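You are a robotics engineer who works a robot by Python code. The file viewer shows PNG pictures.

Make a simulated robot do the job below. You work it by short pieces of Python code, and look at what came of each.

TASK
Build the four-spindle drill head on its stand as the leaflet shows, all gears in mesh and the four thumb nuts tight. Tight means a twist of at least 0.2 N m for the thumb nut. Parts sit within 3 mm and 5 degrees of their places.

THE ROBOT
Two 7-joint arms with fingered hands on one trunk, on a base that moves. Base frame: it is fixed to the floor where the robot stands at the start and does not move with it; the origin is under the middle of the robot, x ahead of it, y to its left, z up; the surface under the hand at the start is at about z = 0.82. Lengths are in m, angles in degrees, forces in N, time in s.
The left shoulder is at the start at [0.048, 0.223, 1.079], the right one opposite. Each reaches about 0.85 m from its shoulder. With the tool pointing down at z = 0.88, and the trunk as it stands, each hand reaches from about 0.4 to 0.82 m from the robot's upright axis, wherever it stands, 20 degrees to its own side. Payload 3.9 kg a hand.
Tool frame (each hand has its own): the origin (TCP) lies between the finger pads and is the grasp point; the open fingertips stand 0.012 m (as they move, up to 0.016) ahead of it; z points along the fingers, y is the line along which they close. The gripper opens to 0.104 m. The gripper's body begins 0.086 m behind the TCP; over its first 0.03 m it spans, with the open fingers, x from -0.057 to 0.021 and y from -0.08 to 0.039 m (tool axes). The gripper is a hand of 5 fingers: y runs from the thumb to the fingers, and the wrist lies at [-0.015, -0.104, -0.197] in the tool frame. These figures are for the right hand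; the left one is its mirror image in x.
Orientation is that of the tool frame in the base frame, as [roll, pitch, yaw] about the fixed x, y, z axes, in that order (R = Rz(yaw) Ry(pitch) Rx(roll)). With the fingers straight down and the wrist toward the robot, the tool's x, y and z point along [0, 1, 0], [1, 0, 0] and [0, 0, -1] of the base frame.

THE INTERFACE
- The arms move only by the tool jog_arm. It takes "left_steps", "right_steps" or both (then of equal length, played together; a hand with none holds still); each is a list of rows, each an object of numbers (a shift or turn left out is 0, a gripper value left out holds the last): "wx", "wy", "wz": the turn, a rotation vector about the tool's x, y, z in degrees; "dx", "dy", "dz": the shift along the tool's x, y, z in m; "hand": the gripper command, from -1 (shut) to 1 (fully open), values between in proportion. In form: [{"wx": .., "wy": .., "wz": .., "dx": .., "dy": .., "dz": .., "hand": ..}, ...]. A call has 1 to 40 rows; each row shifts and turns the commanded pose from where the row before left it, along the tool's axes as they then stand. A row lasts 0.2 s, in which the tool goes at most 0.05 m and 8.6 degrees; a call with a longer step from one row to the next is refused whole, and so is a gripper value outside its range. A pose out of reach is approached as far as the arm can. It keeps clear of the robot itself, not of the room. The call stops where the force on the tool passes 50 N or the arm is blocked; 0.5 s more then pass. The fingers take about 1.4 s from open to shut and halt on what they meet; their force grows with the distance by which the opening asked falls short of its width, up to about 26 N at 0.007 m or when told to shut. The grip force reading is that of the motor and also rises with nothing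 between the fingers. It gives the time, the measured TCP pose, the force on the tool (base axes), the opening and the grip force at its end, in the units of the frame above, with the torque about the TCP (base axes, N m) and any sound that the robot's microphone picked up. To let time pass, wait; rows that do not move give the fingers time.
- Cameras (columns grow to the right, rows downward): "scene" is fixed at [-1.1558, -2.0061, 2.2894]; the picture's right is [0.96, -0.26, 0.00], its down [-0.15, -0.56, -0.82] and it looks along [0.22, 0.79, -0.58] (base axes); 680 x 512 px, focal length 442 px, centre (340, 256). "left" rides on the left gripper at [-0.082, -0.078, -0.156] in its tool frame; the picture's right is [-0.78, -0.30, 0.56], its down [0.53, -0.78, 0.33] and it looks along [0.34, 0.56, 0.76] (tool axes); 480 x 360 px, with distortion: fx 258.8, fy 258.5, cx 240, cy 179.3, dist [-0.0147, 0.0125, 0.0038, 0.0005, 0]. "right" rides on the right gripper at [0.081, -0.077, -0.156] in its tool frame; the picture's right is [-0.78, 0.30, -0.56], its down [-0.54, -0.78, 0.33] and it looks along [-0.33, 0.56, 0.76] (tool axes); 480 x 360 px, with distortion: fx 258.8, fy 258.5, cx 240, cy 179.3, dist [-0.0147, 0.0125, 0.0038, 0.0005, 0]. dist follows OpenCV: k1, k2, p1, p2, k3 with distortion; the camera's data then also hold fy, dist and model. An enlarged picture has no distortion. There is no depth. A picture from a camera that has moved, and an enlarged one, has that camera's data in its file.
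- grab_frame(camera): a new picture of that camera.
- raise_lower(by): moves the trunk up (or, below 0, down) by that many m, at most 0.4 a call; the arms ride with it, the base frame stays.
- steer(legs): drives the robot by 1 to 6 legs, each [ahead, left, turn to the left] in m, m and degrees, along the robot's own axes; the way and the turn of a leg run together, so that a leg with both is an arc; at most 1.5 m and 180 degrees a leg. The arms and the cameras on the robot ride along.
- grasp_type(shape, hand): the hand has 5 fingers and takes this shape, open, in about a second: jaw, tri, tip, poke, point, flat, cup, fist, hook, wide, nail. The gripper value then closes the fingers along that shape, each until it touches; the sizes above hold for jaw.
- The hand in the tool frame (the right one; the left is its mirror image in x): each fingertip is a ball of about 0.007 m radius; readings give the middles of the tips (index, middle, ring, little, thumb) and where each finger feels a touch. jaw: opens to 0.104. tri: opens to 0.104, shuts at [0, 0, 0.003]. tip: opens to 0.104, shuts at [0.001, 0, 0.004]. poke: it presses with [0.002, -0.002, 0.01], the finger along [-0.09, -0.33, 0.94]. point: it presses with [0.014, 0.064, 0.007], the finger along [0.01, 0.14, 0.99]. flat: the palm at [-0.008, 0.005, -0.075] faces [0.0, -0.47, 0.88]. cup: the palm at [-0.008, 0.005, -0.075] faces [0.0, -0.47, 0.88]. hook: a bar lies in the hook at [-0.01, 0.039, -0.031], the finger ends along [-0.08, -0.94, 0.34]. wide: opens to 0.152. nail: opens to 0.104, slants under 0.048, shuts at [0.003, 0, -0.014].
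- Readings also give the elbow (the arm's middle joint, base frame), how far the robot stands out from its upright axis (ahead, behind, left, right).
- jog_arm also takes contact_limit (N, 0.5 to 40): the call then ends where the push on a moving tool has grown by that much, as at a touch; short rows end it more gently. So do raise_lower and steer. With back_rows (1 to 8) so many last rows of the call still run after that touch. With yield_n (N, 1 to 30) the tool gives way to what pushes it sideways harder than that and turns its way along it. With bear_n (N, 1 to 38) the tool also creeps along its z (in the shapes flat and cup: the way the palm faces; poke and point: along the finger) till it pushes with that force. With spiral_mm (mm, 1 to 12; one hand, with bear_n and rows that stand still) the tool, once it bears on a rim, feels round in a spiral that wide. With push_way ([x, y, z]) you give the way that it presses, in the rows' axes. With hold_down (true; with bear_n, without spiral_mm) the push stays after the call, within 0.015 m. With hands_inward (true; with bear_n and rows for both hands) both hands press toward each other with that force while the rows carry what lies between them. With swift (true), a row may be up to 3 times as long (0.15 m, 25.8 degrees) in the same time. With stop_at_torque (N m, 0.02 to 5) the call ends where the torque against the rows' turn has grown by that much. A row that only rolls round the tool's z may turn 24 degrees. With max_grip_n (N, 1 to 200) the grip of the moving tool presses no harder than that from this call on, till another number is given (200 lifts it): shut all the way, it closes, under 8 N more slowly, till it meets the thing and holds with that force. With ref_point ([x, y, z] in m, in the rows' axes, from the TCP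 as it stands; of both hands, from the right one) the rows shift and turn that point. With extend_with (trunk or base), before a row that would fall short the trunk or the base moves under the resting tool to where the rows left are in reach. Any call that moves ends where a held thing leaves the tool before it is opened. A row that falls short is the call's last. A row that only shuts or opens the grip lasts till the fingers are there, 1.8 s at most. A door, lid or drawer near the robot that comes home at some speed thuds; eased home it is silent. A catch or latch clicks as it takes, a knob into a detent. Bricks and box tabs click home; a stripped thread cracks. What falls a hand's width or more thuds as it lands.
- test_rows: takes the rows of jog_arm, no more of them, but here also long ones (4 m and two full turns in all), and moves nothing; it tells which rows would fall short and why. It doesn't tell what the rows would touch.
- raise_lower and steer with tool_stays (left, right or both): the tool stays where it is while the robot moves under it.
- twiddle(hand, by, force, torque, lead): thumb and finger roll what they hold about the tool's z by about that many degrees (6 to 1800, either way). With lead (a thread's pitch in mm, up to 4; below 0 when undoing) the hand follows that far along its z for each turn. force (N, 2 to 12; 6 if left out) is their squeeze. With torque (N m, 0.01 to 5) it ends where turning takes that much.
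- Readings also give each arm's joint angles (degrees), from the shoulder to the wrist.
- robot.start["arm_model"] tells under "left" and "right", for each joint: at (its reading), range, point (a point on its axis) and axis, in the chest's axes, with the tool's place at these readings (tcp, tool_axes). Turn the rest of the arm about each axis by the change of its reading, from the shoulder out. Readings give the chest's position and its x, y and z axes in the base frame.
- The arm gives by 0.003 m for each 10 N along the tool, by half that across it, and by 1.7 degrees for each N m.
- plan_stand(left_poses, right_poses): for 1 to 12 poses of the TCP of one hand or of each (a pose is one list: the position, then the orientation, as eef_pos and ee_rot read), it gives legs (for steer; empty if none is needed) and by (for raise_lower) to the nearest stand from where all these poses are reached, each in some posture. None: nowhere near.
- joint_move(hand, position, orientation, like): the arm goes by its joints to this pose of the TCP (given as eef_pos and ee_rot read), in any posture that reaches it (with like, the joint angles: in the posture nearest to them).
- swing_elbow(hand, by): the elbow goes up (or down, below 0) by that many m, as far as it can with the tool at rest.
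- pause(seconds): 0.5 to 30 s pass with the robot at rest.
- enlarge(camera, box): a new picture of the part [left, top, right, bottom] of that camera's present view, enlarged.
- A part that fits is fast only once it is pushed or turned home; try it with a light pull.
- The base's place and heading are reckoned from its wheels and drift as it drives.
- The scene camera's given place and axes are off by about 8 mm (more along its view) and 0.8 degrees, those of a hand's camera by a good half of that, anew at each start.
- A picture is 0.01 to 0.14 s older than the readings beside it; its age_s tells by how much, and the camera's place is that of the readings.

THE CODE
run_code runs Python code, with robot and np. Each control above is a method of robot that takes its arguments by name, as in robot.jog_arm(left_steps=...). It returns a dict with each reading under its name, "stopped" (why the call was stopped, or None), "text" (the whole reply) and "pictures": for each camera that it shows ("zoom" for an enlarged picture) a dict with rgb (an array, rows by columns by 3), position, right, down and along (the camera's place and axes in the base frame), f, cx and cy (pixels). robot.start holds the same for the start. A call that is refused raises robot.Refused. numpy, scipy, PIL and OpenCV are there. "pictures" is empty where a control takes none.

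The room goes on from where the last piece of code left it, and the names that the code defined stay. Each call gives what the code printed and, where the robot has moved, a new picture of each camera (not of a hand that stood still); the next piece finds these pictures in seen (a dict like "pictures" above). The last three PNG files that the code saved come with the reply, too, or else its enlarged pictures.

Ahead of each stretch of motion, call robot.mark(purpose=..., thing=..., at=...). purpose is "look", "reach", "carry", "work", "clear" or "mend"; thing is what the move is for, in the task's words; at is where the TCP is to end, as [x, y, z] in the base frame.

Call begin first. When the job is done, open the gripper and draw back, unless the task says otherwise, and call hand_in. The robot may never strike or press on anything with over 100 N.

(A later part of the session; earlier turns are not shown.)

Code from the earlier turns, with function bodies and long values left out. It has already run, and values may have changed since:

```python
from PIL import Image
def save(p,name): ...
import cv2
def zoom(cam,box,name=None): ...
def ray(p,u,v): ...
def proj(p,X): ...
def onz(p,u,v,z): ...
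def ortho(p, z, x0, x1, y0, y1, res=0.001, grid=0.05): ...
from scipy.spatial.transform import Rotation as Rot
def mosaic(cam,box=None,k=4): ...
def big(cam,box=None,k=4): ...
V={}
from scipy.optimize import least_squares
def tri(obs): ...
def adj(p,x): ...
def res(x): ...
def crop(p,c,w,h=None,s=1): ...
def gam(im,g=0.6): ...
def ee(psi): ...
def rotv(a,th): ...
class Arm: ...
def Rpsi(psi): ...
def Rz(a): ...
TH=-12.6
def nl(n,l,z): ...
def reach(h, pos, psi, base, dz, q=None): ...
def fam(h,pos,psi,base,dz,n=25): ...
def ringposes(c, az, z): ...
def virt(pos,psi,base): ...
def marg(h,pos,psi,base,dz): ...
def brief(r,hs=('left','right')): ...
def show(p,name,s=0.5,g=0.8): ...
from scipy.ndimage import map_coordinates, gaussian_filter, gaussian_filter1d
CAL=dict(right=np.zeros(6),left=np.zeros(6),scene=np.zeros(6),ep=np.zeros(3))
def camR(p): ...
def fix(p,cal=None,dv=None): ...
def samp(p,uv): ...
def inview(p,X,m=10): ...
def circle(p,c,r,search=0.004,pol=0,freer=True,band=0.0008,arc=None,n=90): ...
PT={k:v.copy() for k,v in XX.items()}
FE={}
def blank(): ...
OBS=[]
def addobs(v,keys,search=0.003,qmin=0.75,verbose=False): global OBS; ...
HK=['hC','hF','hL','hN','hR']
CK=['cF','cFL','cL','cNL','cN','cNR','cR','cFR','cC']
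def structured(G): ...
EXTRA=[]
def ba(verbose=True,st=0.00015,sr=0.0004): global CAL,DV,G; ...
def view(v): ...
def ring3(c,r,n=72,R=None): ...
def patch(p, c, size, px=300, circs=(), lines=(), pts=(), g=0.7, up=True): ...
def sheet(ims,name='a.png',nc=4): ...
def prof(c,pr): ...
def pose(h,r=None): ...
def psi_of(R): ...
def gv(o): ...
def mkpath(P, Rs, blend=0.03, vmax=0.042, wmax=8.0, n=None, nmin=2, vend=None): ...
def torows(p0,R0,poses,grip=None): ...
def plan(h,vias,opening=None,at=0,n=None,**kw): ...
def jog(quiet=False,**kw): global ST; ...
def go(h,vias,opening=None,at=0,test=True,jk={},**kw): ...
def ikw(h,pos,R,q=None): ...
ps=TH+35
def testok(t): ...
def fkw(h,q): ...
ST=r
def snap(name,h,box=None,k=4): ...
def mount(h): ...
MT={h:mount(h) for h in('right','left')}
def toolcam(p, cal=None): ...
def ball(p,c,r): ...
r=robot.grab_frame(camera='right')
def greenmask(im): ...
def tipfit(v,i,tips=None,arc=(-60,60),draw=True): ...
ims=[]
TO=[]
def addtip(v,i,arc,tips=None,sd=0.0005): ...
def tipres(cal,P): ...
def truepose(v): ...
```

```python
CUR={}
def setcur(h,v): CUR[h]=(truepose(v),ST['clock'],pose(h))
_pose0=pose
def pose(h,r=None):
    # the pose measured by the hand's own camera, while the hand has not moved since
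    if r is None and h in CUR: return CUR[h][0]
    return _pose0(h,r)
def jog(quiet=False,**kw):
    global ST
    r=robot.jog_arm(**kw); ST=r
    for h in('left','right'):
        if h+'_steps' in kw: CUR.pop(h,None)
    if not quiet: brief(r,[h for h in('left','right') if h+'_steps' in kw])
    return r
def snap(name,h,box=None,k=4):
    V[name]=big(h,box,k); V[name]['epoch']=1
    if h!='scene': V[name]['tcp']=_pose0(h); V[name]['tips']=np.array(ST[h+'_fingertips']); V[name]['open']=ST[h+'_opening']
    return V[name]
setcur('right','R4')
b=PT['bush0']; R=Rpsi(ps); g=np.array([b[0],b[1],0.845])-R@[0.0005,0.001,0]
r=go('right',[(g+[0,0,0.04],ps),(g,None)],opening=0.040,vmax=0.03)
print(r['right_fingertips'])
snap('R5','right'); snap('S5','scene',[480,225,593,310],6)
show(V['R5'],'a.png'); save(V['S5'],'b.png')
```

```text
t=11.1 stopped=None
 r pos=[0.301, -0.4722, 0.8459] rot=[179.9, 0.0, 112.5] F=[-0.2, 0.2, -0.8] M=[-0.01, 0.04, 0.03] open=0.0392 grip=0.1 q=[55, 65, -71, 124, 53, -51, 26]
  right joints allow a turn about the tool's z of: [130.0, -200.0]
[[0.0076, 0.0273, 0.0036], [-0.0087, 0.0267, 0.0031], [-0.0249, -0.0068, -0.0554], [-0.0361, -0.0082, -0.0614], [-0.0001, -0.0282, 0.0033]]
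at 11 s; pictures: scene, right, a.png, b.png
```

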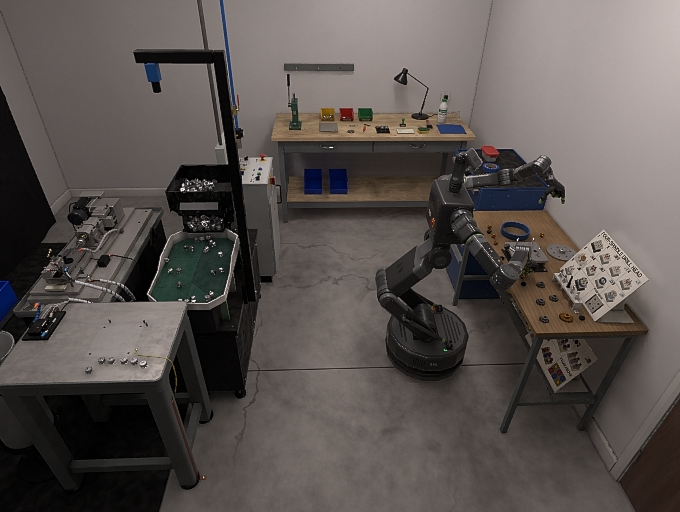

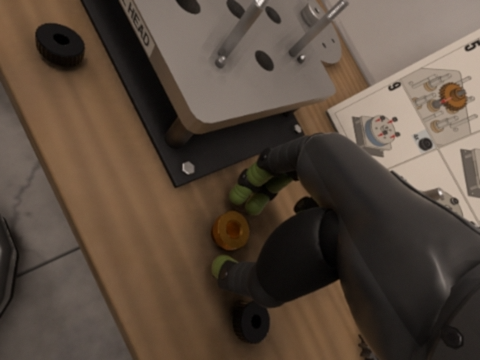

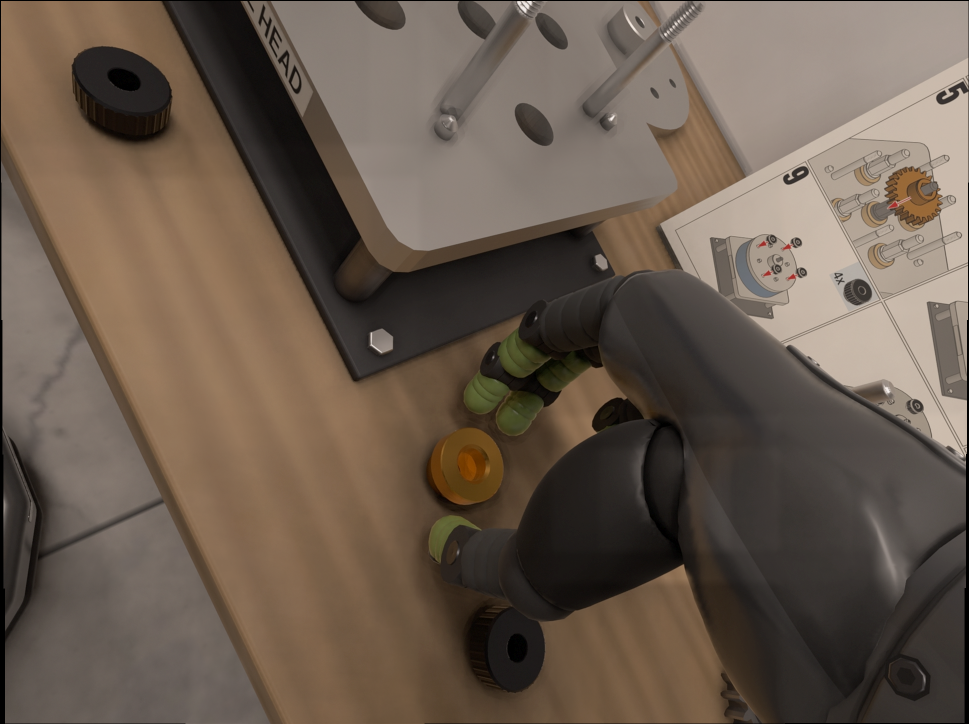

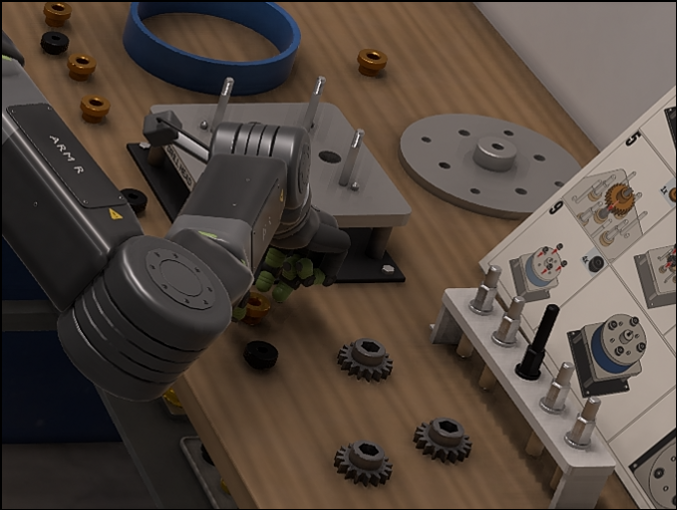

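```python
addobs('R5',HK+['bush0','nut0','nut1'],0.002,verbose=True)
ims=[addtip('R5',0,(-70,70),sd=0.0005),addtip('R5',1,(-40,100),sd=0.0005),addtip('R5',4,(-130,-50),sd=0.0008)]
ba(1,st=0.0004,sr=0.0015); print(np.round(tipres(CAL,PT).reshape(-1,3),1)[-3:])
setcur('right','R5'); t,R=pose('right'); print(t,Rot.from_matrix(R).as_euler('xyz',degrees=True),'bush in tool',R.T@(PT['bush0']-t),PT['bush0'])
p=toolcam(V['R5'])
def onx(p,u,v,x):
    o,d=ray(p,u,v); return o+d*(x-o[0])/d[0]
for nm,uv,x in(('iDIP',(990,714),0.016),('iPIP',(1068,637),0.018),('tIP',(906,1100),0.011),('rPIP',(1215,832),-0.017)): print(nm,onx(p,*uv,x))
pl_=toolcam(V['L4'])
for nm,uv,x in(('L mDIP',(845,900),0.001),('L mPIP',(802,755),0.0),('L iPIP',(838,648),-0.011),('L iDIP',(892,680),-0.009)): print(nm,onx(pl_,*uv,x))
sheet(ims+[patch(view('S5'),t+[0,0,0.03],0.16,400,pts=[t+R@x for x in V['R5']['tips']],g=0.5)['rgb']])
Image.fromarray(gam(V['R5']['rgb'][500:1300,800:1500],0.55)).save('b.png')
```

```text
R5 hF(-2.6,-0.8 r10.00 q1.0) hR(-2.1,-0.3 r10.03 q1.0) bush0(-1.2,0.6 r13.78 q1.0) nut0(-0.8,-0.7 r13.49 q1.0) nut1(-1.0,1.1 r13.36 q0.7)X
cost 30.1 n 151
right [ 0.14 -1.44 -0.16 -2.29  1.23 -5.32] sd [0.3  0.38 0.72 1.35 0.91 1.36]
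left [-0.3  -2.8   5.85  2.87  6.72  4.89] sd [0.4  0.41 0.67 1.33 1.23 1.47]
ep [ 1.36 -4.78 -2.52] stand [ 0.4091 -0.3308  0.8831] -12.72 sd [0.55 0.39 0.83 1.72] cover [ 0.6704 -0.3235  0.8293] -6.7 dims [50.04 62.28 17.64 58.  ]
L0:0.08 L1:0.11 L2:0.10 L3:0.09 L4:0.08 R0:0.07 R1:0.07 R2:0.08 R3:0.07 R4:0.11 R5:0.07 S0:0.09
[[-0.4 -1.5  0.1]
 [-0.2 -0.9  0.1]
 [-0.2  0.3 -0.1]]
[ 0.3017 -0.4716  0.8447] [179.9474  -0.0348 112.5459] bush in tool [0.0004 0.0013 0.0056] [ 0.3027 -0.4707  0.8391]
iDIP [ 0.016   0.0341 -0.0128]
iPIP [ 0.018   0.0396 -0.0359]
tIP [ 0.011  -0.0377 -0.0214]
rPIP [-0.017   0.019  -0.0418]
L mDIP [ 0.001   0.0017 -0.0315]
L mPIP [ 0.      0.0285 -0.034 ]
L iPIP [-0.011   0.0462 -0.0309]
L iDIP [-0.009   0.0497 -0.0114]
at 11 s; pictures: a.png, b.png
```

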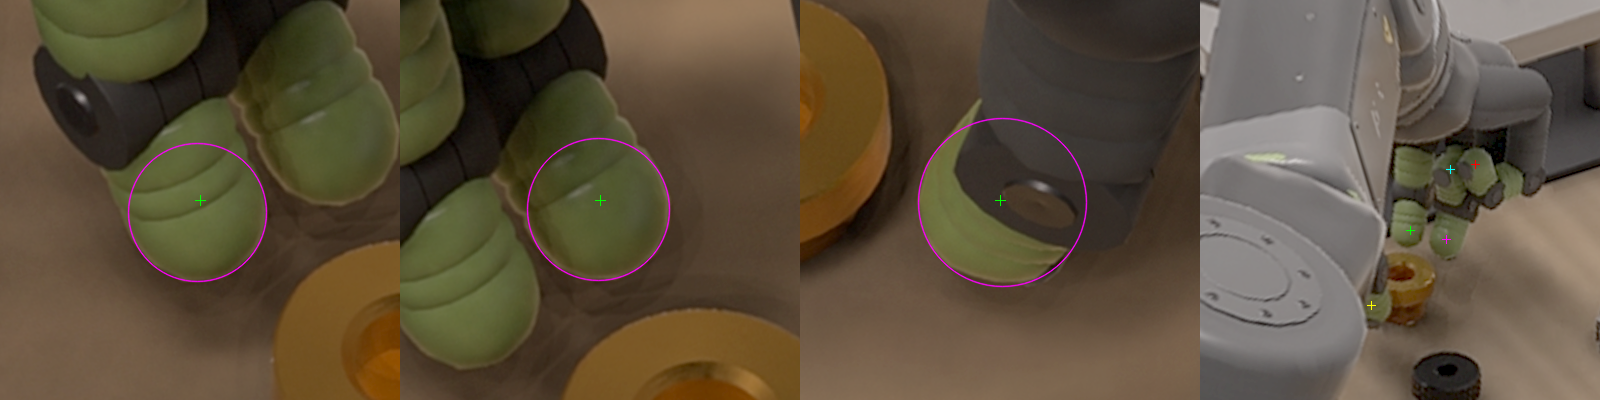

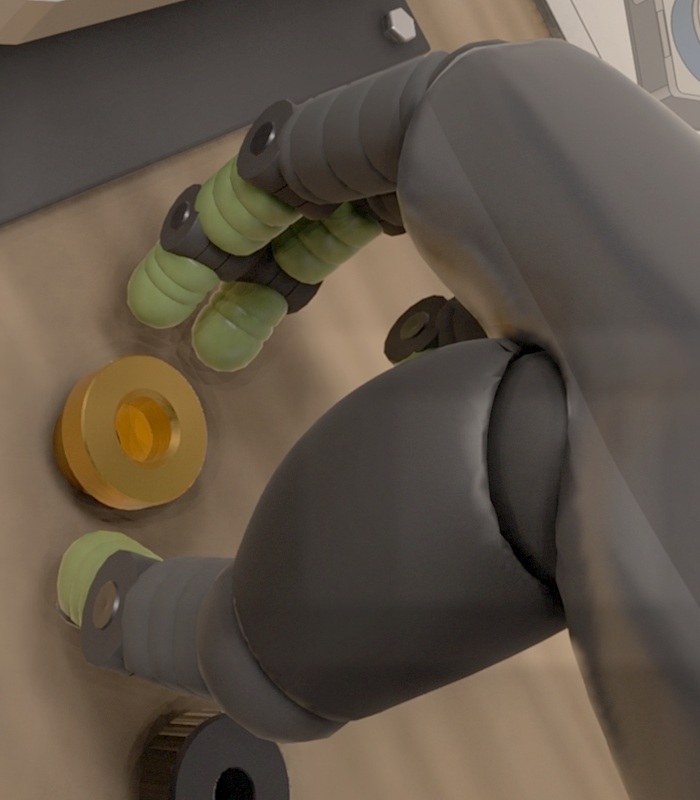

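```python
r=jog(right_steps=[dict(dz=0.003,hand=gv(0.034)),dict(dz=0.0018),dict(hand=-1)],max_grip_n=12)
print(r['text'])
snap('R6','right'); 
addobs('R6',HK+['nut0','nut1'],0.002,verbose=True)
p=toolcam(V['R6']); c,rr,q=circle(p|{'position':p['position']},[0.0004,0.0013,0.0008],0.0138,0.002,0,arc=(-100,100)); print(c,rr,q)
sheet([patch(p,[0,0,0.004],0.07,600,up=[0,0,-1.],circs=[(c,0.0138),(c,0.007),(c+[0,0,0.006],0.014),(c+[0,0,0.018],0.0097)]+[ball(p,V['R6']['tips'][i],r_) for i,r_ in((0,0.0065),(1,0.0065),(4,0.0085))])])
```

```text
t=13.2 stopped=None
 r pos=[0.3006, -0.472, 0.84] rot=[179.9, 0.1, 112.5] F=[-0.3, 0.3, 1.0] M=[-0.02, -0.04, -0.02] open=0.0195 grip=11.8 q=[54, 65, -71, 124, 53, -51, 26]
  right_touch: [[0.0061, 0.013, 0.0038], [-0.0075, 0.0115, 0.0042], None, None, [0.0001, -0.0128, 0.0027]]
  right joints allow a turn about the tool's z of: [130.0, -200.0]
clock: 13.2
left_eef_pos: [0.4304, -0.3749, 1.2171]
left_ee_rot: [-179.7, -0.2, 74.6]
left_force: [-0.2, 0.1, 0.4]
left_moment: [-0.01, -0.01, 0.02]
left_opening: 0.1041
left_gripper_force: 0.1
left_shape: tip
left_fingertips: [[-0.0003, 0.0581, 0.0024], [0.0085, -0.0037, -0.0469], [0.0253, -0.007, -0.0552], [0.0377, -0.0084, -0.0613], [-0.0003, -0.0602, 0.0022]]
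left_joint angles: [102.4, -3.8, -52.6, 74.8, 49.6, -115.3, 59.9]
left_elbow: [0.3423, -0.0896, 1.231]
right_eef_pos: [0.3006, -0.472, 0.84]
right_ee_rot: [179.9, 0.1, 112.5]
right_force: [-0.3, 0.3, 1.0]
right_moment: [-0.02, -0.04, -0.02]
right_opening: 0.0195
right_gripper_force: 11.8
right_shape: tri
right_fingertips: [[0.0088, 0.0172, 0.0034], [-0.009, 0.0162, 0.0039], [-0.0247, -0.0066, -0.062], [-0.0356, -0.0064, -0.0675], [-0.0002, -0.0173, 0.0022]]
right_touch: [[0.0061, 0.013, 0.0038], [-0.0075, 0.0115, 0.0042], -, -, [0.0001, -0.0128, 0.0027]]
right_joint angles: [54.4, 64.8, -71.3, 124.1, 52.6, -50.9, 25.8]
right_elbow: [-0.0241, -0.7091, 1.0712]
right joints allow a turn about the tool's z of: [130.0, -200.0]
trunk travel left (down, up): [-0.28, 0.111]
robot x, y, heading: [-0.0385, -0.1773, -15.4]
stands out: [0.568, 0.379, 0.282, 0.584]
chest position: [-0.0509, -0.1775, 1.1639]
chest axes: [[0.9632, -0.2645, -0.0481], [0.2649, 0.9643, 0.0019], [0.0459, -0.0145, 0.9988]]
R6 hF(1.1,0.0 r10.20 q0.9) hR(0.6,-0.2 r10.22 q1.0) nut0(-0.5,-0.2 r13.65 q1.0) nut1(-0.4,-1.1 r13.59 q0.9)
[-0.0003  0.0013  0.0008] 0.013896847762968022 0.6555555555555556
at 13 s; pictures: scene, right, a.png
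```

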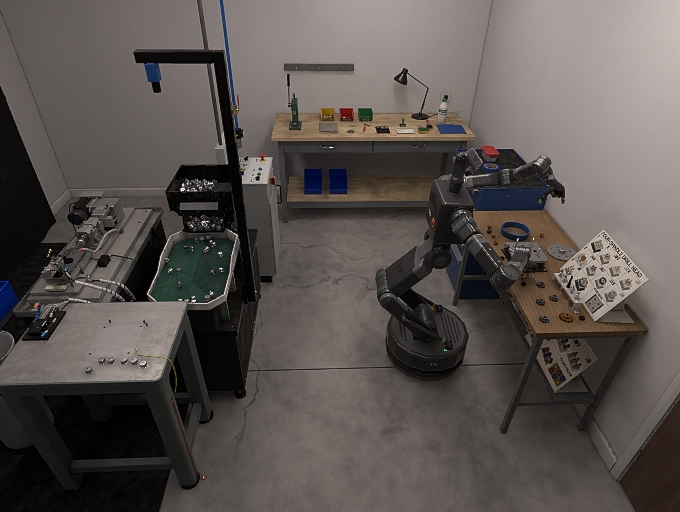

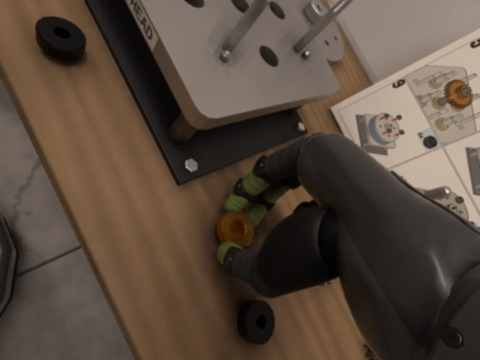

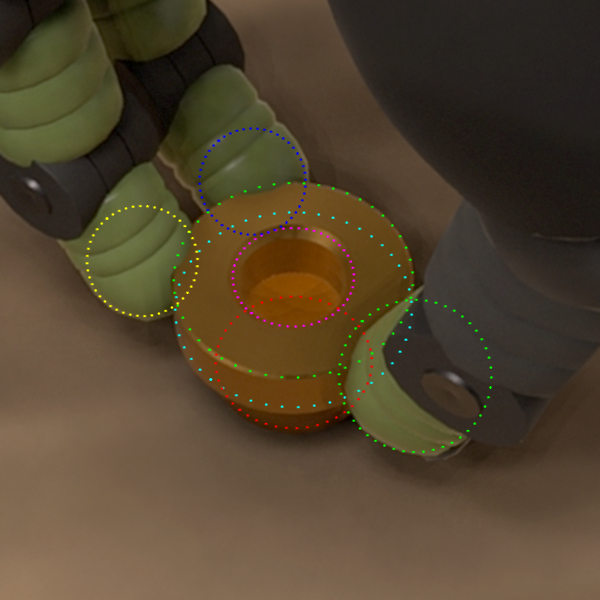

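```python
def handpts(h,o,shape='tri'):
    a=o/2; caps=[]
    def fing(x): return [((x,a+0.0065,0.0035),0.0068),((x,0.0340+0.62*(a-0.0196),-0.013),0.0085),((x,0.040+0.28*(a-0.0196),-0.036),0.0095),((x,0.030,-0.073),0.012)]
    def curl(x,dz=0,dy=0): return [((x,0.028+dy,-0.075),0.012),((x,0.022+dy,-0.038+dz),0.0095),((x,-0.003+dy*0.5,-0.038+dz),0.0085),((x,-0.007,-0.055+dz),0.007)]
    if shape=='tri': caps+=[fing(0.009),fing(-0.009)]
    else: caps+=[fing(0.002),curl(-0.009,0.006,0.006)]
    caps+=[curl(-0.025),curl(-0.040,-0.008,-0.008)]
    caps.append([((0,-a-0.0085,0.003),0.0085),((0,-0.038-0.65*(a-0.0196),-0.021),0.0115),((0.002,-0.040-0.35*(a-0.0196),-0.055),0.014),((0.003,-0.03,-0.09),0.022)])
    P=[];Rr=[]
    for c in caps:
        for (p0,r0),(p1,r1) in zip(c[:-1],c[1:]):
            for u in np.linspace(0,1,7): P.append(np.array(p0)*(1-u)+np.array(p1)*u); Rr.append(r0*(1-u)+r1*u)
    for x in np.linspace(-0.04,0.005,5):
        for y in np.linspace(-0.04,0.02,5): P.append(np.array([x,y,-0.087-0.53*(0.02-y)])); Rr.append(0.015)
    P=np.array(P)
    if h=='left': P[:,0]*=-1
    return P,np.array(Rr)
def clear(h,t,R,o,obst,shape='tri',which=False):
    P,Rr=handpts(h,o,shape); W=t+P@R.T; best=(1,None)
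    for nm,c,r_ in obst:   # upright cylinders with top centre c
        dh=np.linalg.norm(W[:,:2]-c[:2],axis=1)-r_; dv=W[:,2]-c[2]
        d=np.where((dh>0)&(dv>0),np.hypot(dh,dv),np.maximum(dh,dv))-Rr
        if d.min()<best[0]: best=(d.min(),nm,np.round(P[d.argmin()],3))
    return best if which else best[0]
def studs(): return [(k,PT[k],0.004) for k in('sFL','sNL','sNR','sFR')]
PS=np.arange(-90,136,15); print('psi ',' '.join('%4d'%a for a in PS))
for k in HK:
    print(k,' ',' '.join('%4d'%(1000*clear('right',PT[k]+[0,0,0.0115],Rpsi(TH+a),0.036,studs())) for a in PS))
    print('  m ',' '.join('%4d'%(lambda s_:s_[2] if s_[1]<.002 else -1)(ikw('right',PT[k]+[0,0,0.05],Rpsi(TH+a))) for a in PS))
S5=view('S5')
zb=PT['bush0'][2]
for k,uv,z in(('bushA',(57,9),zb),('bushB',(81,61),zb),('bushC',(95,104),zb),('nut3',(54,39),PT['nut0'][2])):
    PT[k]=onz(S5,*uv,z); print(k,PT[k],Rz(-TH)@PT[k])
print(onz(S5,372,57,zb),PT['bush1'])
for k in('bushA','bushB','bushC'): FE[k]=FE['bush0']
FE['nut3']=FE['nut0']
blank()
```

```text
psi   -90  -75  -60  -45  -30  -15    0   15   30   45   60   75   90  105  120  135
hC     13    7    6    5    8   12   13    7    6    5    8   12   13    7    6    5
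  m    12   15   17   19   22   26   31   31   32   35   40   46   43   36   28   21
hF     -8  -10   -2   -2  -10   -8   -8   -2    8   11    1   -8   -9   -7   -5   -1
  m     9   13   16   20   23   28   34   41   43   47   51   47   40   32   24   15
hL     -8   -8   -2    3   -5   -7   -8  -10   -2   -2  -10   -8   -8   -2    8   11
  m    10   13   16   19   22   26   31   35   36   39   43   48   44   37   30   22
hN     -9   -7   -5   -1   -2  -10   -8   -8   -2    3   -5   -7   -8  -10   -2   -2
  m     4   11   18   19   20   23   21   20   21   24   29   34   41   39   32   26
hR     -8   -2    8   11    1   -8   -9   -7   -5   -1   -2  -10   -8   -8   -2    3
  m    12   16   17   19   22   26   27   27   29   33   39   45   41   34   27   20
bushA [0.3954 0.0189 0.8391] [0.3818 0.1047 0.8391]
bushB [ 0.3656 -0.0775  0.8391] [0.3737 0.0041 0.8391]
bushC [ 0.3365 -0.1515  0.8391] [ 0.3614 -0.0745  0.8391]
nut3 [ 0.3663 -0.0262  0.834 ] [0.3632 0.0543 0.834 ]
[ 0.662  -0.1434  0.8391] [ 0.6644 -0.1413  0.8387]
at 13 s; pictures: a.png
```

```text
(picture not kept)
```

```python
def plan2(L,Rr,nmin=0):
    n=max(plan('left',n='count',**L),plan('right',n='count',**Rr),nmin)
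    return plan('left',n=n,**L),plan('right',n=n,**Rr)
def rowposes(h,rows):
    t,R=pose(h); out=[]
    for w in rows:
        t=t+R@[w.get('dx',0),w.get('dy',0),w.get('dz',0)]; R=R@Rot.from_rotvec(np.radians([w.get('wx',0),w.get('wy',0),w.get('wz',0)])).as_matrix(); out.append((t,R))
    return out
def armpts(h,t,R,q):
    q=ikw(h,t,R,q)[0]; P=fkw(h,q)[2]; sx=1 if h=='right' else -1
    pts=[(x,0.055) for x in np.linspace(P[3],P[5],6)]+[(x,0.055) for x in np.linspace(P[1],P[3],5)]+[(x,0.045) for x in np.linspace(P[5],t+R@[-0.015*sx,0,-0.06],5)]+[(t,0.03),(t+R@[0.09*sx,-0.085,-0.17],0.025)]
    return np.array([p for p,_ in pts]),np.array([r_ for _,r_ in pts]),q
def armgap(lrows,rrows):
    n=max(len(lrows or []),len(rrows or [])); pl=rowposes('left',lrows or [{}]*n); pr=rowposes('right',rrows or [{}]*n)
    ql,qr=ST['left_joint angles'],ST['right_joint angles']; out=[]
    for a,b_ in zip(pl,pr):
        A,ra,ql=armpts('left',*a,ql); B,rb,qr=armpts('right',*b_,qr); out.append((np.linalg.norm(A[:,None]-B[None],axis=2)-ra[:,None]-rb[None]).min())
    return np.round(np.array(out)*1000).astype(int)
def pathclear(h,rows,o,obst,shape='tri',held=None):
    out=[]; prev=pose(h)
    for t,R in rowposes(h,rows):
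        m=1
        for u in(0.25,0.5,0.75,1):
            tt=prev[0]*(1-u)+t*u; RR=R if u>0.5 else prev[1]; m=min(m,clear(h,tt,RR,o,obst,shape))
            if held is not None:
                for nm,c,r_ in obst:
                    dh=np.linalg.norm(tt[:2]-c[:2])-r_-held[0]; dv=tt[2]-held[1]-c[2]; m=min(m,np.hypot(dh,dv) if dh>0 and dv>0 else max(dh,dv))
        out.append(m); prev=(t,R)
    return np.round(np.array(out)*1000).astype(int)
robot.mark(purpose='reach',thing='bush',at=[0.664,-0.141,0.84])
r=robot.grasp_type(shape='tri',hand='left'); ST=r
t,R=pose('right'); hR=PT['hR']; psR=TH-48
tg=hR+[0,0,0.0188+0.005]-Rpsi(psR)@[-0.0003,0.0013,0]
Rv=dict(vias=[(t+[0,0,0.125],psi_of(R)-12),([tg[0],tg[1],0.975],psR),(tg,None)],blend=[0.05,0.025])
b1=PT['bush1']; Lv=dict(vias=[([0.56,-0.17,1.15],TH-8),([b1[0]-0.005,b1[1],0.93],TH-15)],blend=0.08,opening=0.044)
lr,rr_=plan2(Lv,Rv); print(len(lr),robot.test_rows(left_steps=lr,right_steps=rr_)['text']); print(armgap(lr,rr_)); print(pathclear('right',rr_,0.022,studs(),held=(0.014,0.019)))
blank()
```

```text
16 every row is in reach
left fingertips at the last pose, as now bent (base frame): [[0.706, -0.176, 0.928], [0.708, -0.156, 0.927], [0.663, -0.115, 0.986], [0.667, -0.103, 0.993], [0.606, -0.113, 0.928]]
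right fingertips at the last pose, as now bent (base frame): [[0.414, -0.389, 0.903], [0.399, -0.397, 0.903], [0.374, -0.386, 0.972], [0.363, -0.391, 0.978], [0.39, -0.362, 0.904]]
[237 239 243 236 232 223 209 191 168 138 109  83  65  74  83  85]
[75 75 76 77 78 73 64 52 41 32 26 24 23 15 13 13]
at 14 s; pictures: scene, left, a.png
```

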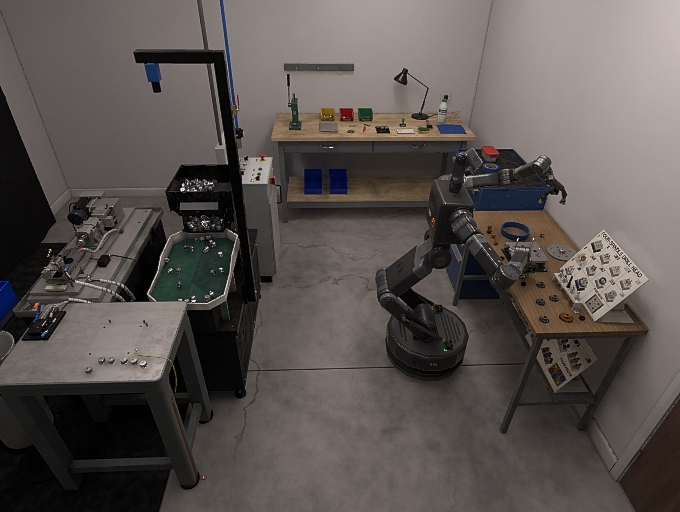

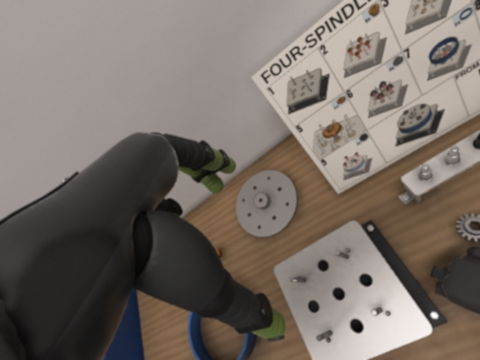

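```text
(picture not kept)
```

```python
robot.mark(purpose='carry',thing='bush',at=[float(hR[0]),float(hR[1]),0.894])
r=jog(left_steps=lr,right_steps=rr_)
snap('R7','right'); snap('L7','left')
show(V['R7'],'a.png'); show(V['L7'],'b.png')
```

```text
Traceback (most recent call last):
  File "code33", line 3, in <module>
    r=jog(left_steps=lr,right_steps=rr_)
  File "code28", line 11, in jog
    r=robot.jog_arm(**kw); ST=r
Refused: row 6 steps farther than a row can; nothing moved
at 14 s; pictures: scene
```

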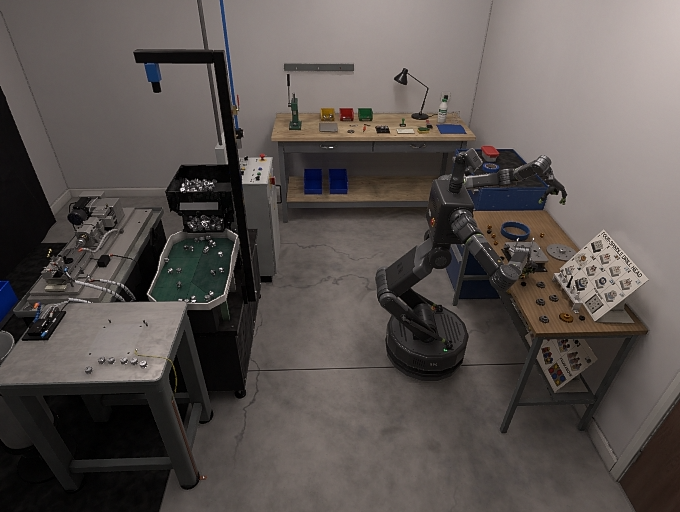

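```python
def mkpath(P,Rs,blend=0.03,vmax=0.042,wmax=8.0,n=None,nmin=2):
    P=[np.array(p,float) for p in P]; rv=[np.zeros(3)]
    for a,b in zip(Rs[:-1],Rs[1:]): rv.append(rv[-1]+Rot.from_matrix(b@a.T).as_rotvec())
    Q=[np.r_[p,r] for p,r in zip(P,rv)]; D=[Q[0]]
    for i in range(1,len(Q)):
        if i<len(Q)-1:
            l0=np.linalg.norm(P[i]-P[i-1])+1e-9; l1=np.linalg.norm(P[i+1]-P[i])+1e-9; b=blend[i-1] if hasattr(blend,'__len__') else blend
            a=Q[i]+(Q[i-1]-Q[i])*min(b/l0,0.5); c=Q[i]+(Q[i+1]-Q[i])*min(b/l1,0.5)
            D+=list(np.linspace(D[-1],a,30)[1:])+[(1-t)**2*a+2*t*(1-t)*Q[i]+t*t*c for t in np.linspace(0,1,30)[1:]]
        else: D+=list(np.linspace(D[-1],Q[i],30)[1:])
    D=np.array(D); d=np.diff(D,axis=0)
    cost=np.maximum(np.linalg.norm(d[:,:3],axis=1)/vmax,np.degrees(np.linalg.norm(d[:,3:6],axis=1))/wmax)+1e-9
    S=np.r_[0,np.cumsum(cost)]; L=S[-1]
    def vel(n):
        k=min(3.0,n/2); t=np.arange(n)+0.5; return np.minimum(1,np.minimum(t,n-t)/k)
    need=nmin
    while vel(need).max()/vel(need).sum()*L>1.0 or need<2*np.sqrt(L)+0.5: need+=1
    if n=='count': return need
    n=n or need; v=vel(n); s_=np.cumsum(v)/v.sum()*L
    res=Rot.from_matrix(Rs[-1]@(Rot.from_rotvec(rv[-1]).as_matrix()@Rs[0]).T).as_rotvec(); out=[]
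    for x in s_:
        q=np.array([np.interp(x,S,D[:,j]) for j in range(6)]); out.append((q[:3],Rot.from_rotvec(res*x/L).as_matrix()@Rot.from_rotvec(q[3:]).as_matrix()@Rs[0]))
    return out
lr,rr_=plan2(Lv,Rv); tt=robot.test_rows(left_steps=lr,right_steps=rr_); pc=pathclear('right',rr_,0.022,studs(),held=(0.014,0.019)); print(len(lr),testok(tt),armgap(lr,rr_),pc)
assert testok(tt) and pc.min()>=10
r=jog(left_steps=lr,right_steps=rr_)
snap('R7','right'); snap('L7','left')
show(V['R7'],'a.png'); show(V['L7'],'b.png')
```

```text
16 True [237 239 243 236 229 221 209 191 168 138 109  84  68  74  83  85] [75 75 76 77 80 74 64 52 41 32 26 24 23 15 13 13]
t=18.5 stopped=None
 l pos=[0.6592, -0.1391, 0.931] rot=[179.6, 0.1, 62.4] F=[-0.3, 0.7, -0.4] M=[-0.03, 0.03, -0.02] open=0.0437 grip=0.2 q=[77, 36, -70, 71, 61, -61, 22]
 r pos=[0.3982, -0.3788, 0.9059] rot=[-179.8, 0.3, 29.4] F=[0.5, -1.1, -0.1] M=[-0.01, 0.0, 0.01] open=0.0190 grip=12.4 q=[92, 18, -100, 103, 59, -104, 129]
  right_touch: [[0.0059, 0.0131, 0.0039], [-0.0068, 0.0128, 0.0045], None, None, [0.0004, -0.0127, 0.003]]
  left joints allow a turn about the tool's z of: [60.0, -100.0]
  right joints allow a turn about the tool's z of: [60.0, -270.0]
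at 18 s; pictures: scene, right, left, a.png, b.png
```

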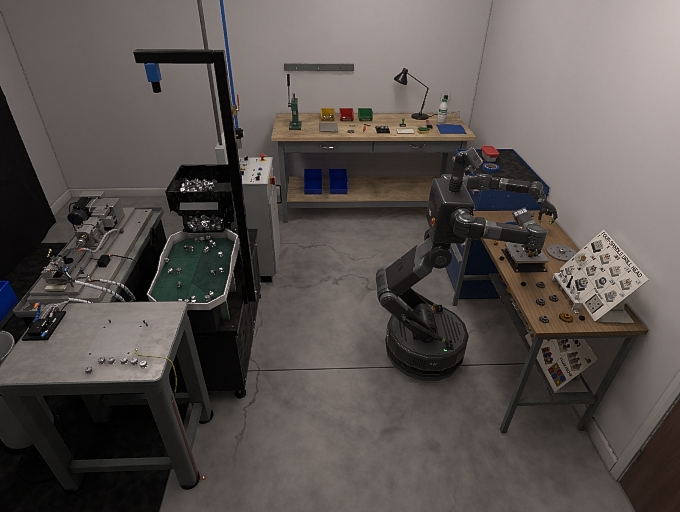

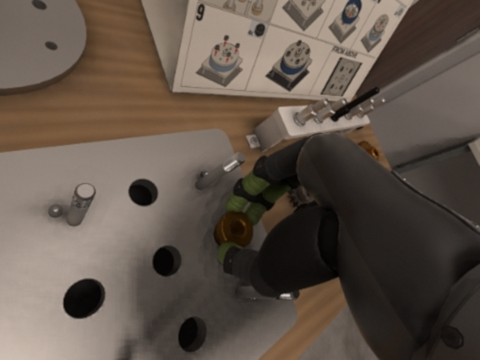

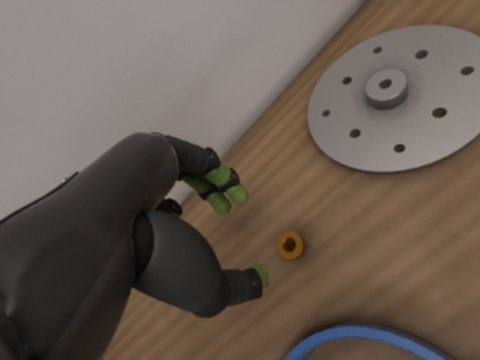

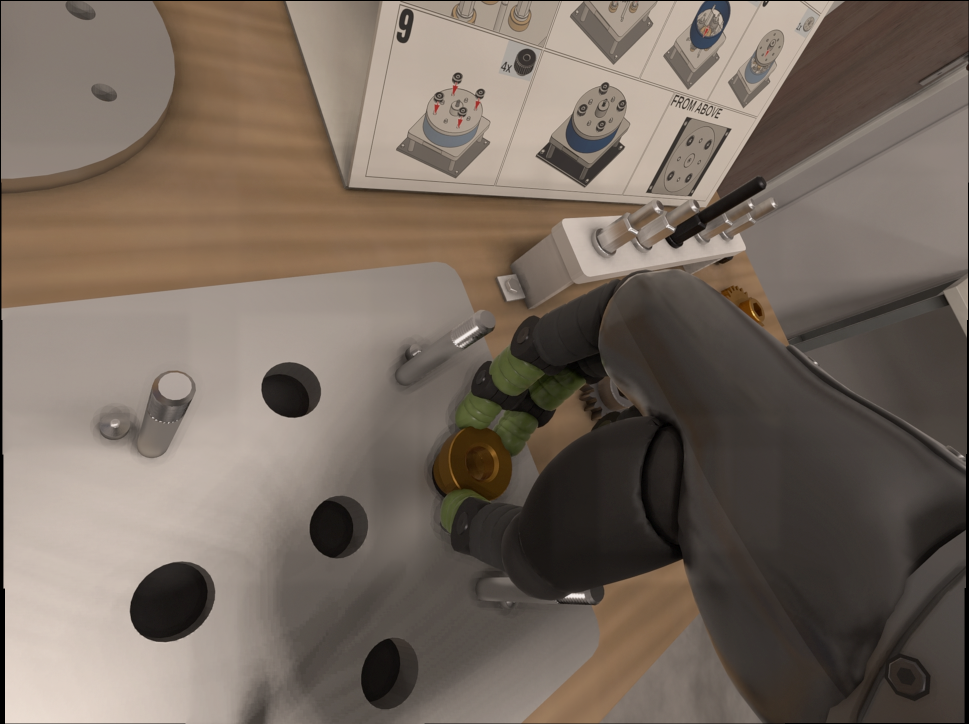

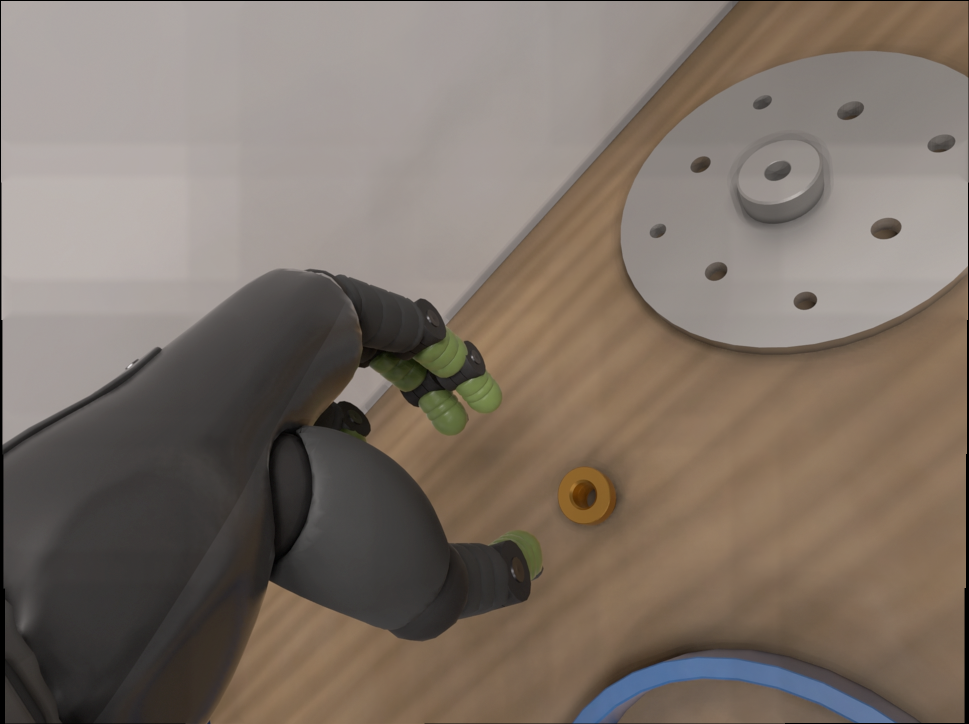

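```python
def axR(a):
    return Rot.from_rotvec([a[0],a[1],0]).as_matrix()
def occl(p,P,occ):
    if occ is None: return np.zeros(len(P),bool)
    C,Rr=occ; o=p['position']; d=P-o; L=np.linalg.norm(d,axis=1); d=d/L[:,None]
    s_=(C-o)@d.T; dist=np.sqrt(np.maximum(((C-o)**2).sum(1)[:,None]-s_**2,0))
    return ((dist<Rr[:,None])&(s_<L[None]+Rr[:,None]*0.3)).any(0)
def handocc(v,o=None,shape='tri',grow=0.001):
    t,R=truepose(v); P,Rr=handpts(V[v]['cam'],V[v]['open'] if o is None else o,shape); return t+P@R.T,Rr+grow
def edgepts(p,c,tilt,edges):
    R=axR(tilt); P=[];T=[];pol=[]
    for e in edges:
        if e[0]=='side':
            _,r_,z0,z1=e[:4]
            for z in np.linspace(z0,z1,max(4,int(abs(z1-z0)/0.001))):
                cc=c+R@[0,0,z]; d=R.T@(cc-p['position']); a0=np.arctan2(d[1],d[0]); da=np.arccos(-r_/np.hypot(d[0],d[1]))
                for sg in(-1,1):
                    a=a0+sg*da; P.append([r_*np.cos(a),r_*np.sin(a),z]); T.append([0,0,-sg]); pol.append(e[4] if len(e)>4 else 0)
        else:
            r_,z,arc=e[:3]; d=R.T@(c+R@[0,0,z]-p['position']); a0=np.arctan2(d[1],d[0])
            for a in a0+np.radians(np.linspace(arc[0],arc[1],max(6,int((arc[1]-arc[0])/5)))):
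                P.append([r_*np.cos(a),r_*np.sin(a),z]); T.append([-np.sin(a),np.cos(a),0]); pol.append(e[3] if len(e)>3 else 0)
    return np.array(P),np.array(T),np.array(pol)
def findedges(p,W,Tw,pol,band):
    u=proj(p,W); tn=proj(p,W+Tw*1e-4)-u; tn/=np.linalg.norm(tn,axis=1)[:,None]; nr=np.stack([-tn[:,1],tn[:,0]],1)
    ss=np.arange(-band-3,band+3.01,0.5); I=0
    for k in(-1.5,0,1.5): I=I+samp(p,u[:,None]+nr[:,None]*ss[None,:,None]+tn[:,None]*k)/3
    g=gaussian_filter1d(np.sqrt(np.maximum(I,0)+4),1.6,axis=1,order=1); gm=np.linalg.norm(g,axis=2)
    gm=np.where(pol[:,None]==0,gm,np.maximum(pol[:,None]*g.sum(2)/1.73,0))
    pk=np.zeros_like(gm); pk[:,1:-1]=gm[:,1:-1]*(gm[:,1:-1]>=gm[:,:-2])*(gm[:,1:-1]>=gm[:,2:]); pk[:,np.abs(ss)>band]=0
    j=np.clip((np.sqrt(pk)*np.exp(-0.5*(ss/band)**2)).argmax(1),1,len(ss)-2); i=np.arange(len(u)); a,b,cc=gm[i,j-1],gm[i,j],gm[i,j+1]
    off=ss[j]+0.5*np.clip(0.5*(a-cc)/np.minimum(a-2*b+cc,-1e-9),-1,1); w=np.clip(pk[i,j]/0.08,0,1)
    h_,w_=p['rgb'].shape[:2]; w*=(u[:,0]>8)&(u[:,0]<w_-8)&(u[:,1]>8)&(u[:,1]<h_-8)
    return u+nr*off[:,None],nr,w
def fitrev(ps_,c,edges,tilt=(0,0),occ=None,sd=(0.003,0.003,0.0003,0.02,0.02),bands=(0.0015,0.0008,0.0005,0.0004)):
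    if isinstance(ps_,dict): ps_=[ps_]; occ=[occ]
    occ=occ or [None]*len(ps_); x0=np.r_[c,tilt].astype(float); x=x0.copy(); sd=np.array(sd)
    for bd in bands:
        D=[]
        for p,oc in zip(ps_,occ):
            P,T,pol=edgepts(p,x[:3],x[3:],edges); R=axR(x[3:]); W=x[:3]+P@R.T; px=np.linalg.norm(x[:3]-p['position'])/p['f']
            e,nr,w=findedges(p,W,T@R.T,pol,max(bd/px,2)); w*=~occl(p,W,oc); D.append((p,P,e,nr,w))
        def res(x,raw=False):
            R=axR(x[3:]); r=[((proj(p,x[:3]+P@R.T)-e)*nr).sum(1)*(1 if raw else w) for p,P,e,nr,w in D]
            return r if raw else np.concatenate(r)
        def full(x):
            r=res(x); k=max(0.7,bd/px/4); return np.r_[np.sign(r)*np.sqrt(k*k*np.log1p((r/k)**2))/1.5,(x-x0)/sd]
        so=least_squares(full,x,x_scale=[1e-3]*3+[0.05]*2); x=so.x
    rr=res(x,True); good=sum(((np.abs(r_)<1)&(d[4]>0.3)).sum() for r_,d in zip(rr,D)); tot=sum((d[4]>0).sum() for d in D)
    cov=np.sqrt(np.diag(np.linalg.inv(so.jac.T@so.jac)))
    return dict(c=x[:3],tilt=x[3:],ax=axR(x[3:])[:,2],good=(int(good),int(tot)),sd=cov,D=D,edges=edges)
def drawfit(f,size=0.05,px=450,dz=0.0,i=0,extra=(),g=0.6):
    p=f['D'][i][0]; q=patch(p,f['c']+[0,0,dz],size,px,g=g,circs=extra); P,w=f['D'][i][1],f['D'][i][4]
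    for u,ww in zip(proj(q,f['c']+P@axR(f['tilt']).T),w):
        if ww>0: cv2.circle(q['rgb'],tuple(np.round(u*16).astype(int)),14,(0,255,0) if ww>0.3 else (255,0,0),-1,cv2.LINE_AA,4)
    return q['rgb']
BUSH=[(0.014,-0.0004,(-85,85)),(0.014,-0.0066,(100,260)),(0.0072,0,(0,355)),(0.0097,-0.018,(145,215)),('side',0.014,-0.001,-0.006)]
addobs('R7',['hC','hF','hL','hN']+CK,0.002,verbose=True); addobs('L7',CK+['bush1'],0.002,verbose=True)
addtip('L7',0,(-70,70)); addtip('L7',1,(-100,40))
ba(1,st=0.0004,sr=0.0015)
f6=fitrev(view('R6'),PT['bush0'],BUSH,occ=handocc('R6'),sd=(.003,.003,.0002,.005,.005)); t6,R6=truepose('R6'); inh=R6.T@(f6['c']-t6); print('R6',f6['c'],f6['tilt'],f6['good'],inh)
t,R=truepose('R7'); f=fitrev(view('R7'),t+R@inh,BUSH,occ=handocc('R7'),sd=(.003,.003,.0003,.03,.03)); print('R7',f['c'],np.degrees(f['tilt']),f['good'],f['sd'],R.T@(f['c']-t))
print('bottom - hole',f['c']-0.018*f['ax']-PT['hR'])
sheet([drawfit(f6,dz=-0.006),drawfit(f,dz=-0.01,extra=[(PT['hR'],0.01)]*2)])
```

```text
R7 hC(0.1,0.1 r10.17 q1.0) hF(0.2,0.0 r10.15 q1.0) hL(0.2,0.1 r10.17 q1.0) hN(0.1,0.1 r10.17 q1.0) cNR(0.1,-0.0 r4.65 q0.9) cR(0.1,-0.1 r5.44 q0.8)
L7 cF(-0.9,0.0 r5.41 q1.0) cFL(-0.8,0.0 r4.63 q1.0) cL(-0.9,0.1 r5.42 q1.0) cNL(-1.0,0.2 r4.61 q1.0) cN(-1.1,0.3 r5.42 q1.0) cNR(-1.1,0.2 r4.64 q1.0) cR(-1.0,0.1 r5.42 q1.0) cFR(-1.0,-0.0 r4.61 q1.0) cC(-1.0,0.1 r5.52 q1.0) bush1(-0.8,0.3 r13.64 q1.0)
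cost 37.4 n 171
right [ 0.36 -1.31  0.3  -1.64  0.42 -6.15] sd [0.28 0.31 0.49 1.03 0.81 1.02]
left [-0.4  -3.2   6.05  1.41  6.97  3.98] sd [0.3  0.31 0.51 1.01 0.98 1.16]
ep [ 1.08 -4.75 -2.67] stand [ 0.4089 -0.331   0.8832] -12.66 sd [0.33 0.27 0.51 1.17] cover [ 0.67   -0.3234  0.8293] -6.64 dims [50.01 62.24 17.63 58.  ]
L0:0.08 L1:0.11 L2:0.08 L3:0.08 L4:0.08 L7:0.08 R0:0.07 R1:0.07 R2:0.07 R3:0.08 R4:0.11 R5:0.06 R6:0.07 R7:0.06 S0:0.09
R6 [ 0.3025 -0.4715  0.8392] [ 0.0003 -0.0007] (80, 112) [-0.0003  0.0016  0.0005]
R7 [ 0.4    -0.3788  0.9064] [ 0.5099 -0.2786] (71, 110) [0.0001 0.0002 0.0003 0.0124 0.0149] [-0.0002  0.0017  0.0005]
bottom - hole [0.0021 0.0011 0.0053]
at 18 s; pictures: a.png
```

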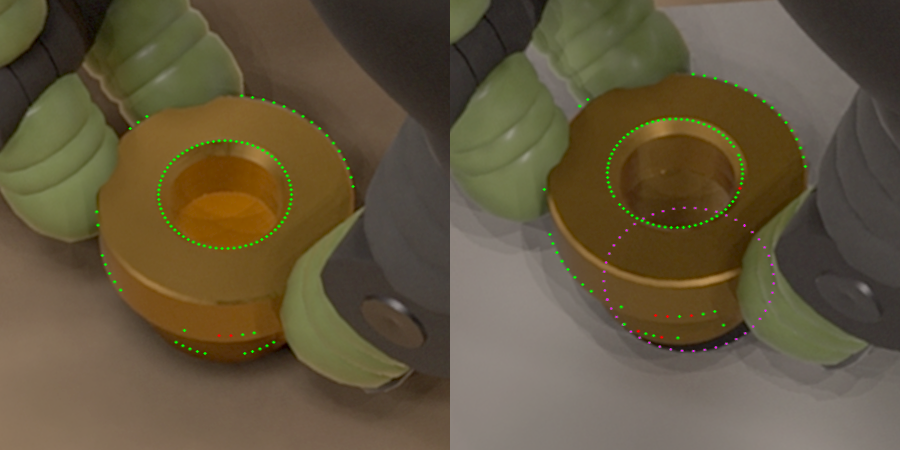

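```python
setcur('right','R7')
def aligned(h,f,bottom,target,level=1.0):
    # tool pose that stands the held part upright with its point 'bottom' (along its axis) on target
    t,R=pose(h); w=np.cross(f['ax'],[0,0,1.])*level; C=Rot.from_rotvec(w).as_matrix(); bp=f['c']+bottom*f['ax']
    return np.array(target)+C@(t-bp),C@R
f['ax']=-pose('right')[1][:,2]
t1,R1=aligned('right',f,-0.018,PT['hR']+[0,0,0.003])
rows=torows(*pose('right'),[(t1,R1),(t1-[0,0,0.002],R1),(t1-[0,0,0.005],R1),(t1-[0,0,0.0075],R1),(t1-[0,0,0.0095],R1)])
print(np.round([[w[k] for k in('dx','dy','dz','wx','wy','wz')] for w in rows],4))
r=jog(right_steps=rows,contact_limit=6)
snap('R8','right'); addobs('R8',['hC','hF','hL','hN']+CK,0.002,verbose=True); ba(0,st=0.0004,sr=0.0015)
t,R=truepose('R8'); f=fitrev(view('R8'),t+R@inh,BUSH,occ=handocc('R8'),sd=(.003,.003,.0003,.03,.03)); print('R8',f['c'],np.degrees(f['tilt']),f['good'],R.T@(f['c']-t))
print('bottom - hole',f['c']-0.018*f['ax']-PT['hR'])
sheet([drawfit(f,dz=-0.01,extra=[(PT['hR'],0.01)]*2)])
```

```text
[[-0.0022 -0.0001  0.0023 -0.1267  0.5049 -0.    ]
 [ 0.      0.      0.002   0.      0.      0.    ]
 [ 0.      0.      0.003   0.      0.      0.    ]
 [ 0.      0.      0.0025  0.      0.      0.    ]
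 [ 0.      0.      0.002   0.      0.      0.    ]]
t=19.8 stopped=None
 r pos=[0.3961, -0.379, 0.8969] rot=[-179.9, -0.2, 29.6] F=[-0.5, -0.4, 0.3] M=[0.01, 0.02, -0.01] open=0.0189 grip=11.6 q=[94, 18, -104, 104, 60, -101, 132]
  right_touch: [[0.0058, 0.0126, 0.0032], [-0.0066, 0.0135, 0.0048], None, None, [-0.0002, -0.0131, 0.0031]]
  right joints allow a turn about the tool's z of: [50.0, -100.0]
R8 hC(-0.7,-0.7 r10.20 q1.0) hF(-0.5,-0.7 r10.18 q1.0) hL(-0.6,-0.4 r10.20 q1.0) hN(-0.9,-0.6 r10.21 q1.0) cNR(-0.2,-0.5 r4.66 q1.0)
R8 [ 0.3979 -0.3798  0.8956] [ 0.2466 -1.8434] (69, 104) [-0.0003  0.0016  0.0005]
bottom - hole [ 0.0007  0.     -0.0059]
at 20 s; pictures: scene, right, a.png
```

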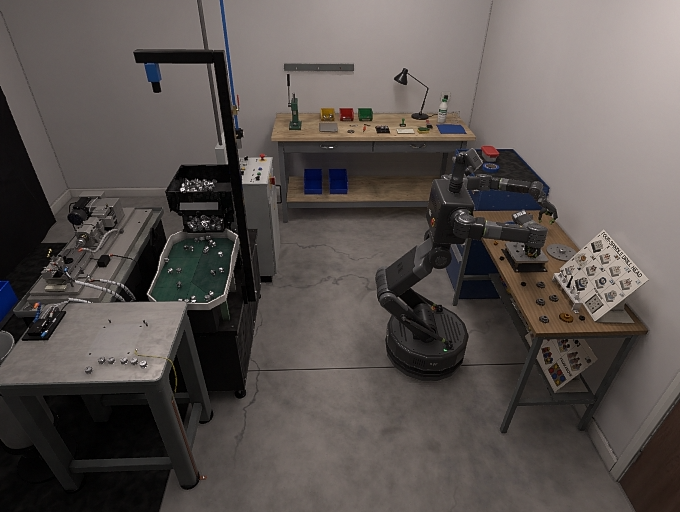

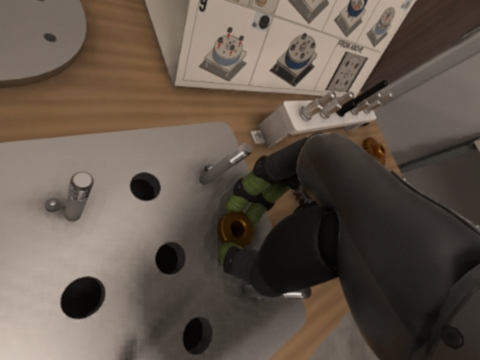

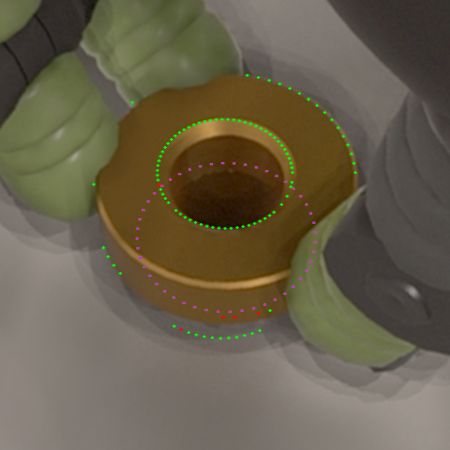

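```python
robot.mark(purpose='clear',thing='bush',at=[float(hR[0]),float(hR[1]),0.895])
r=jog(right_steps=[dict(dz=0.001),dict(hand=gv(0.034))])
snap('R9','right'); addobs('R9',['hC','hF','hL','hN']+CK,0.002,verbose=True); ba(0,st=0.0004,sr=0.0015)
BUSHIN=[e for e in BUSH if e[1]!=-0.018]
def seat(v,k,z0=0.0066,o=None):
    f=fitrev(view(v),PT[k]+[0,0,z0],BUSHIN,occ=handocc(v,o),sd=(.0002,.0002,.004,.02,.02),bands=(0.003,0.0015,0.0008,0.0005,0.0004)); print(v,k,'top - hole',np.round(1000*(f['c']-PT[k]),2),np.round(np.degrees(f['tilt']),1),f['good']); return f
f=seat('R9','hR'); sheet([drawfit(f,0.06,dz=-0.005)])
```

```text
t=21.7 stopped=None
 r pos=[0.3961, -0.3786, 0.895] rot=[-179.8, -0.2, 29.6] F=[-1.5, 3.3, 1.0] M=[0.0, -0.04, 0.01] open=0.0300 grip=0.1 q=[94, 18, -104, 104, 60, -101, 132]
  right_touch: [[0.0088, 0.0169, 0.0076], [-0.006, 0.0139, 0.0045], None, None, [0.0008, -0.011, 0.0044]]
  right joints allow a turn about the tool's z of: [60.0, -100.0]
R9 hC(-1.3,1.1 r10.07 q1.0) hF(-1.6,1.2 r10.06 q1.0) hL(-1.3,0.8 r10.08 q1.0) hN(-0.9,1.1 r10.08 q1.0) cNR(-2.5,1.0 r4.62 q1.0)
R9 hR top - hole [ 0.14 -0.1   8.74] [ 0.9 -1.2] (86, 137)
at 22 s; pictures: scene, right, a.png
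```

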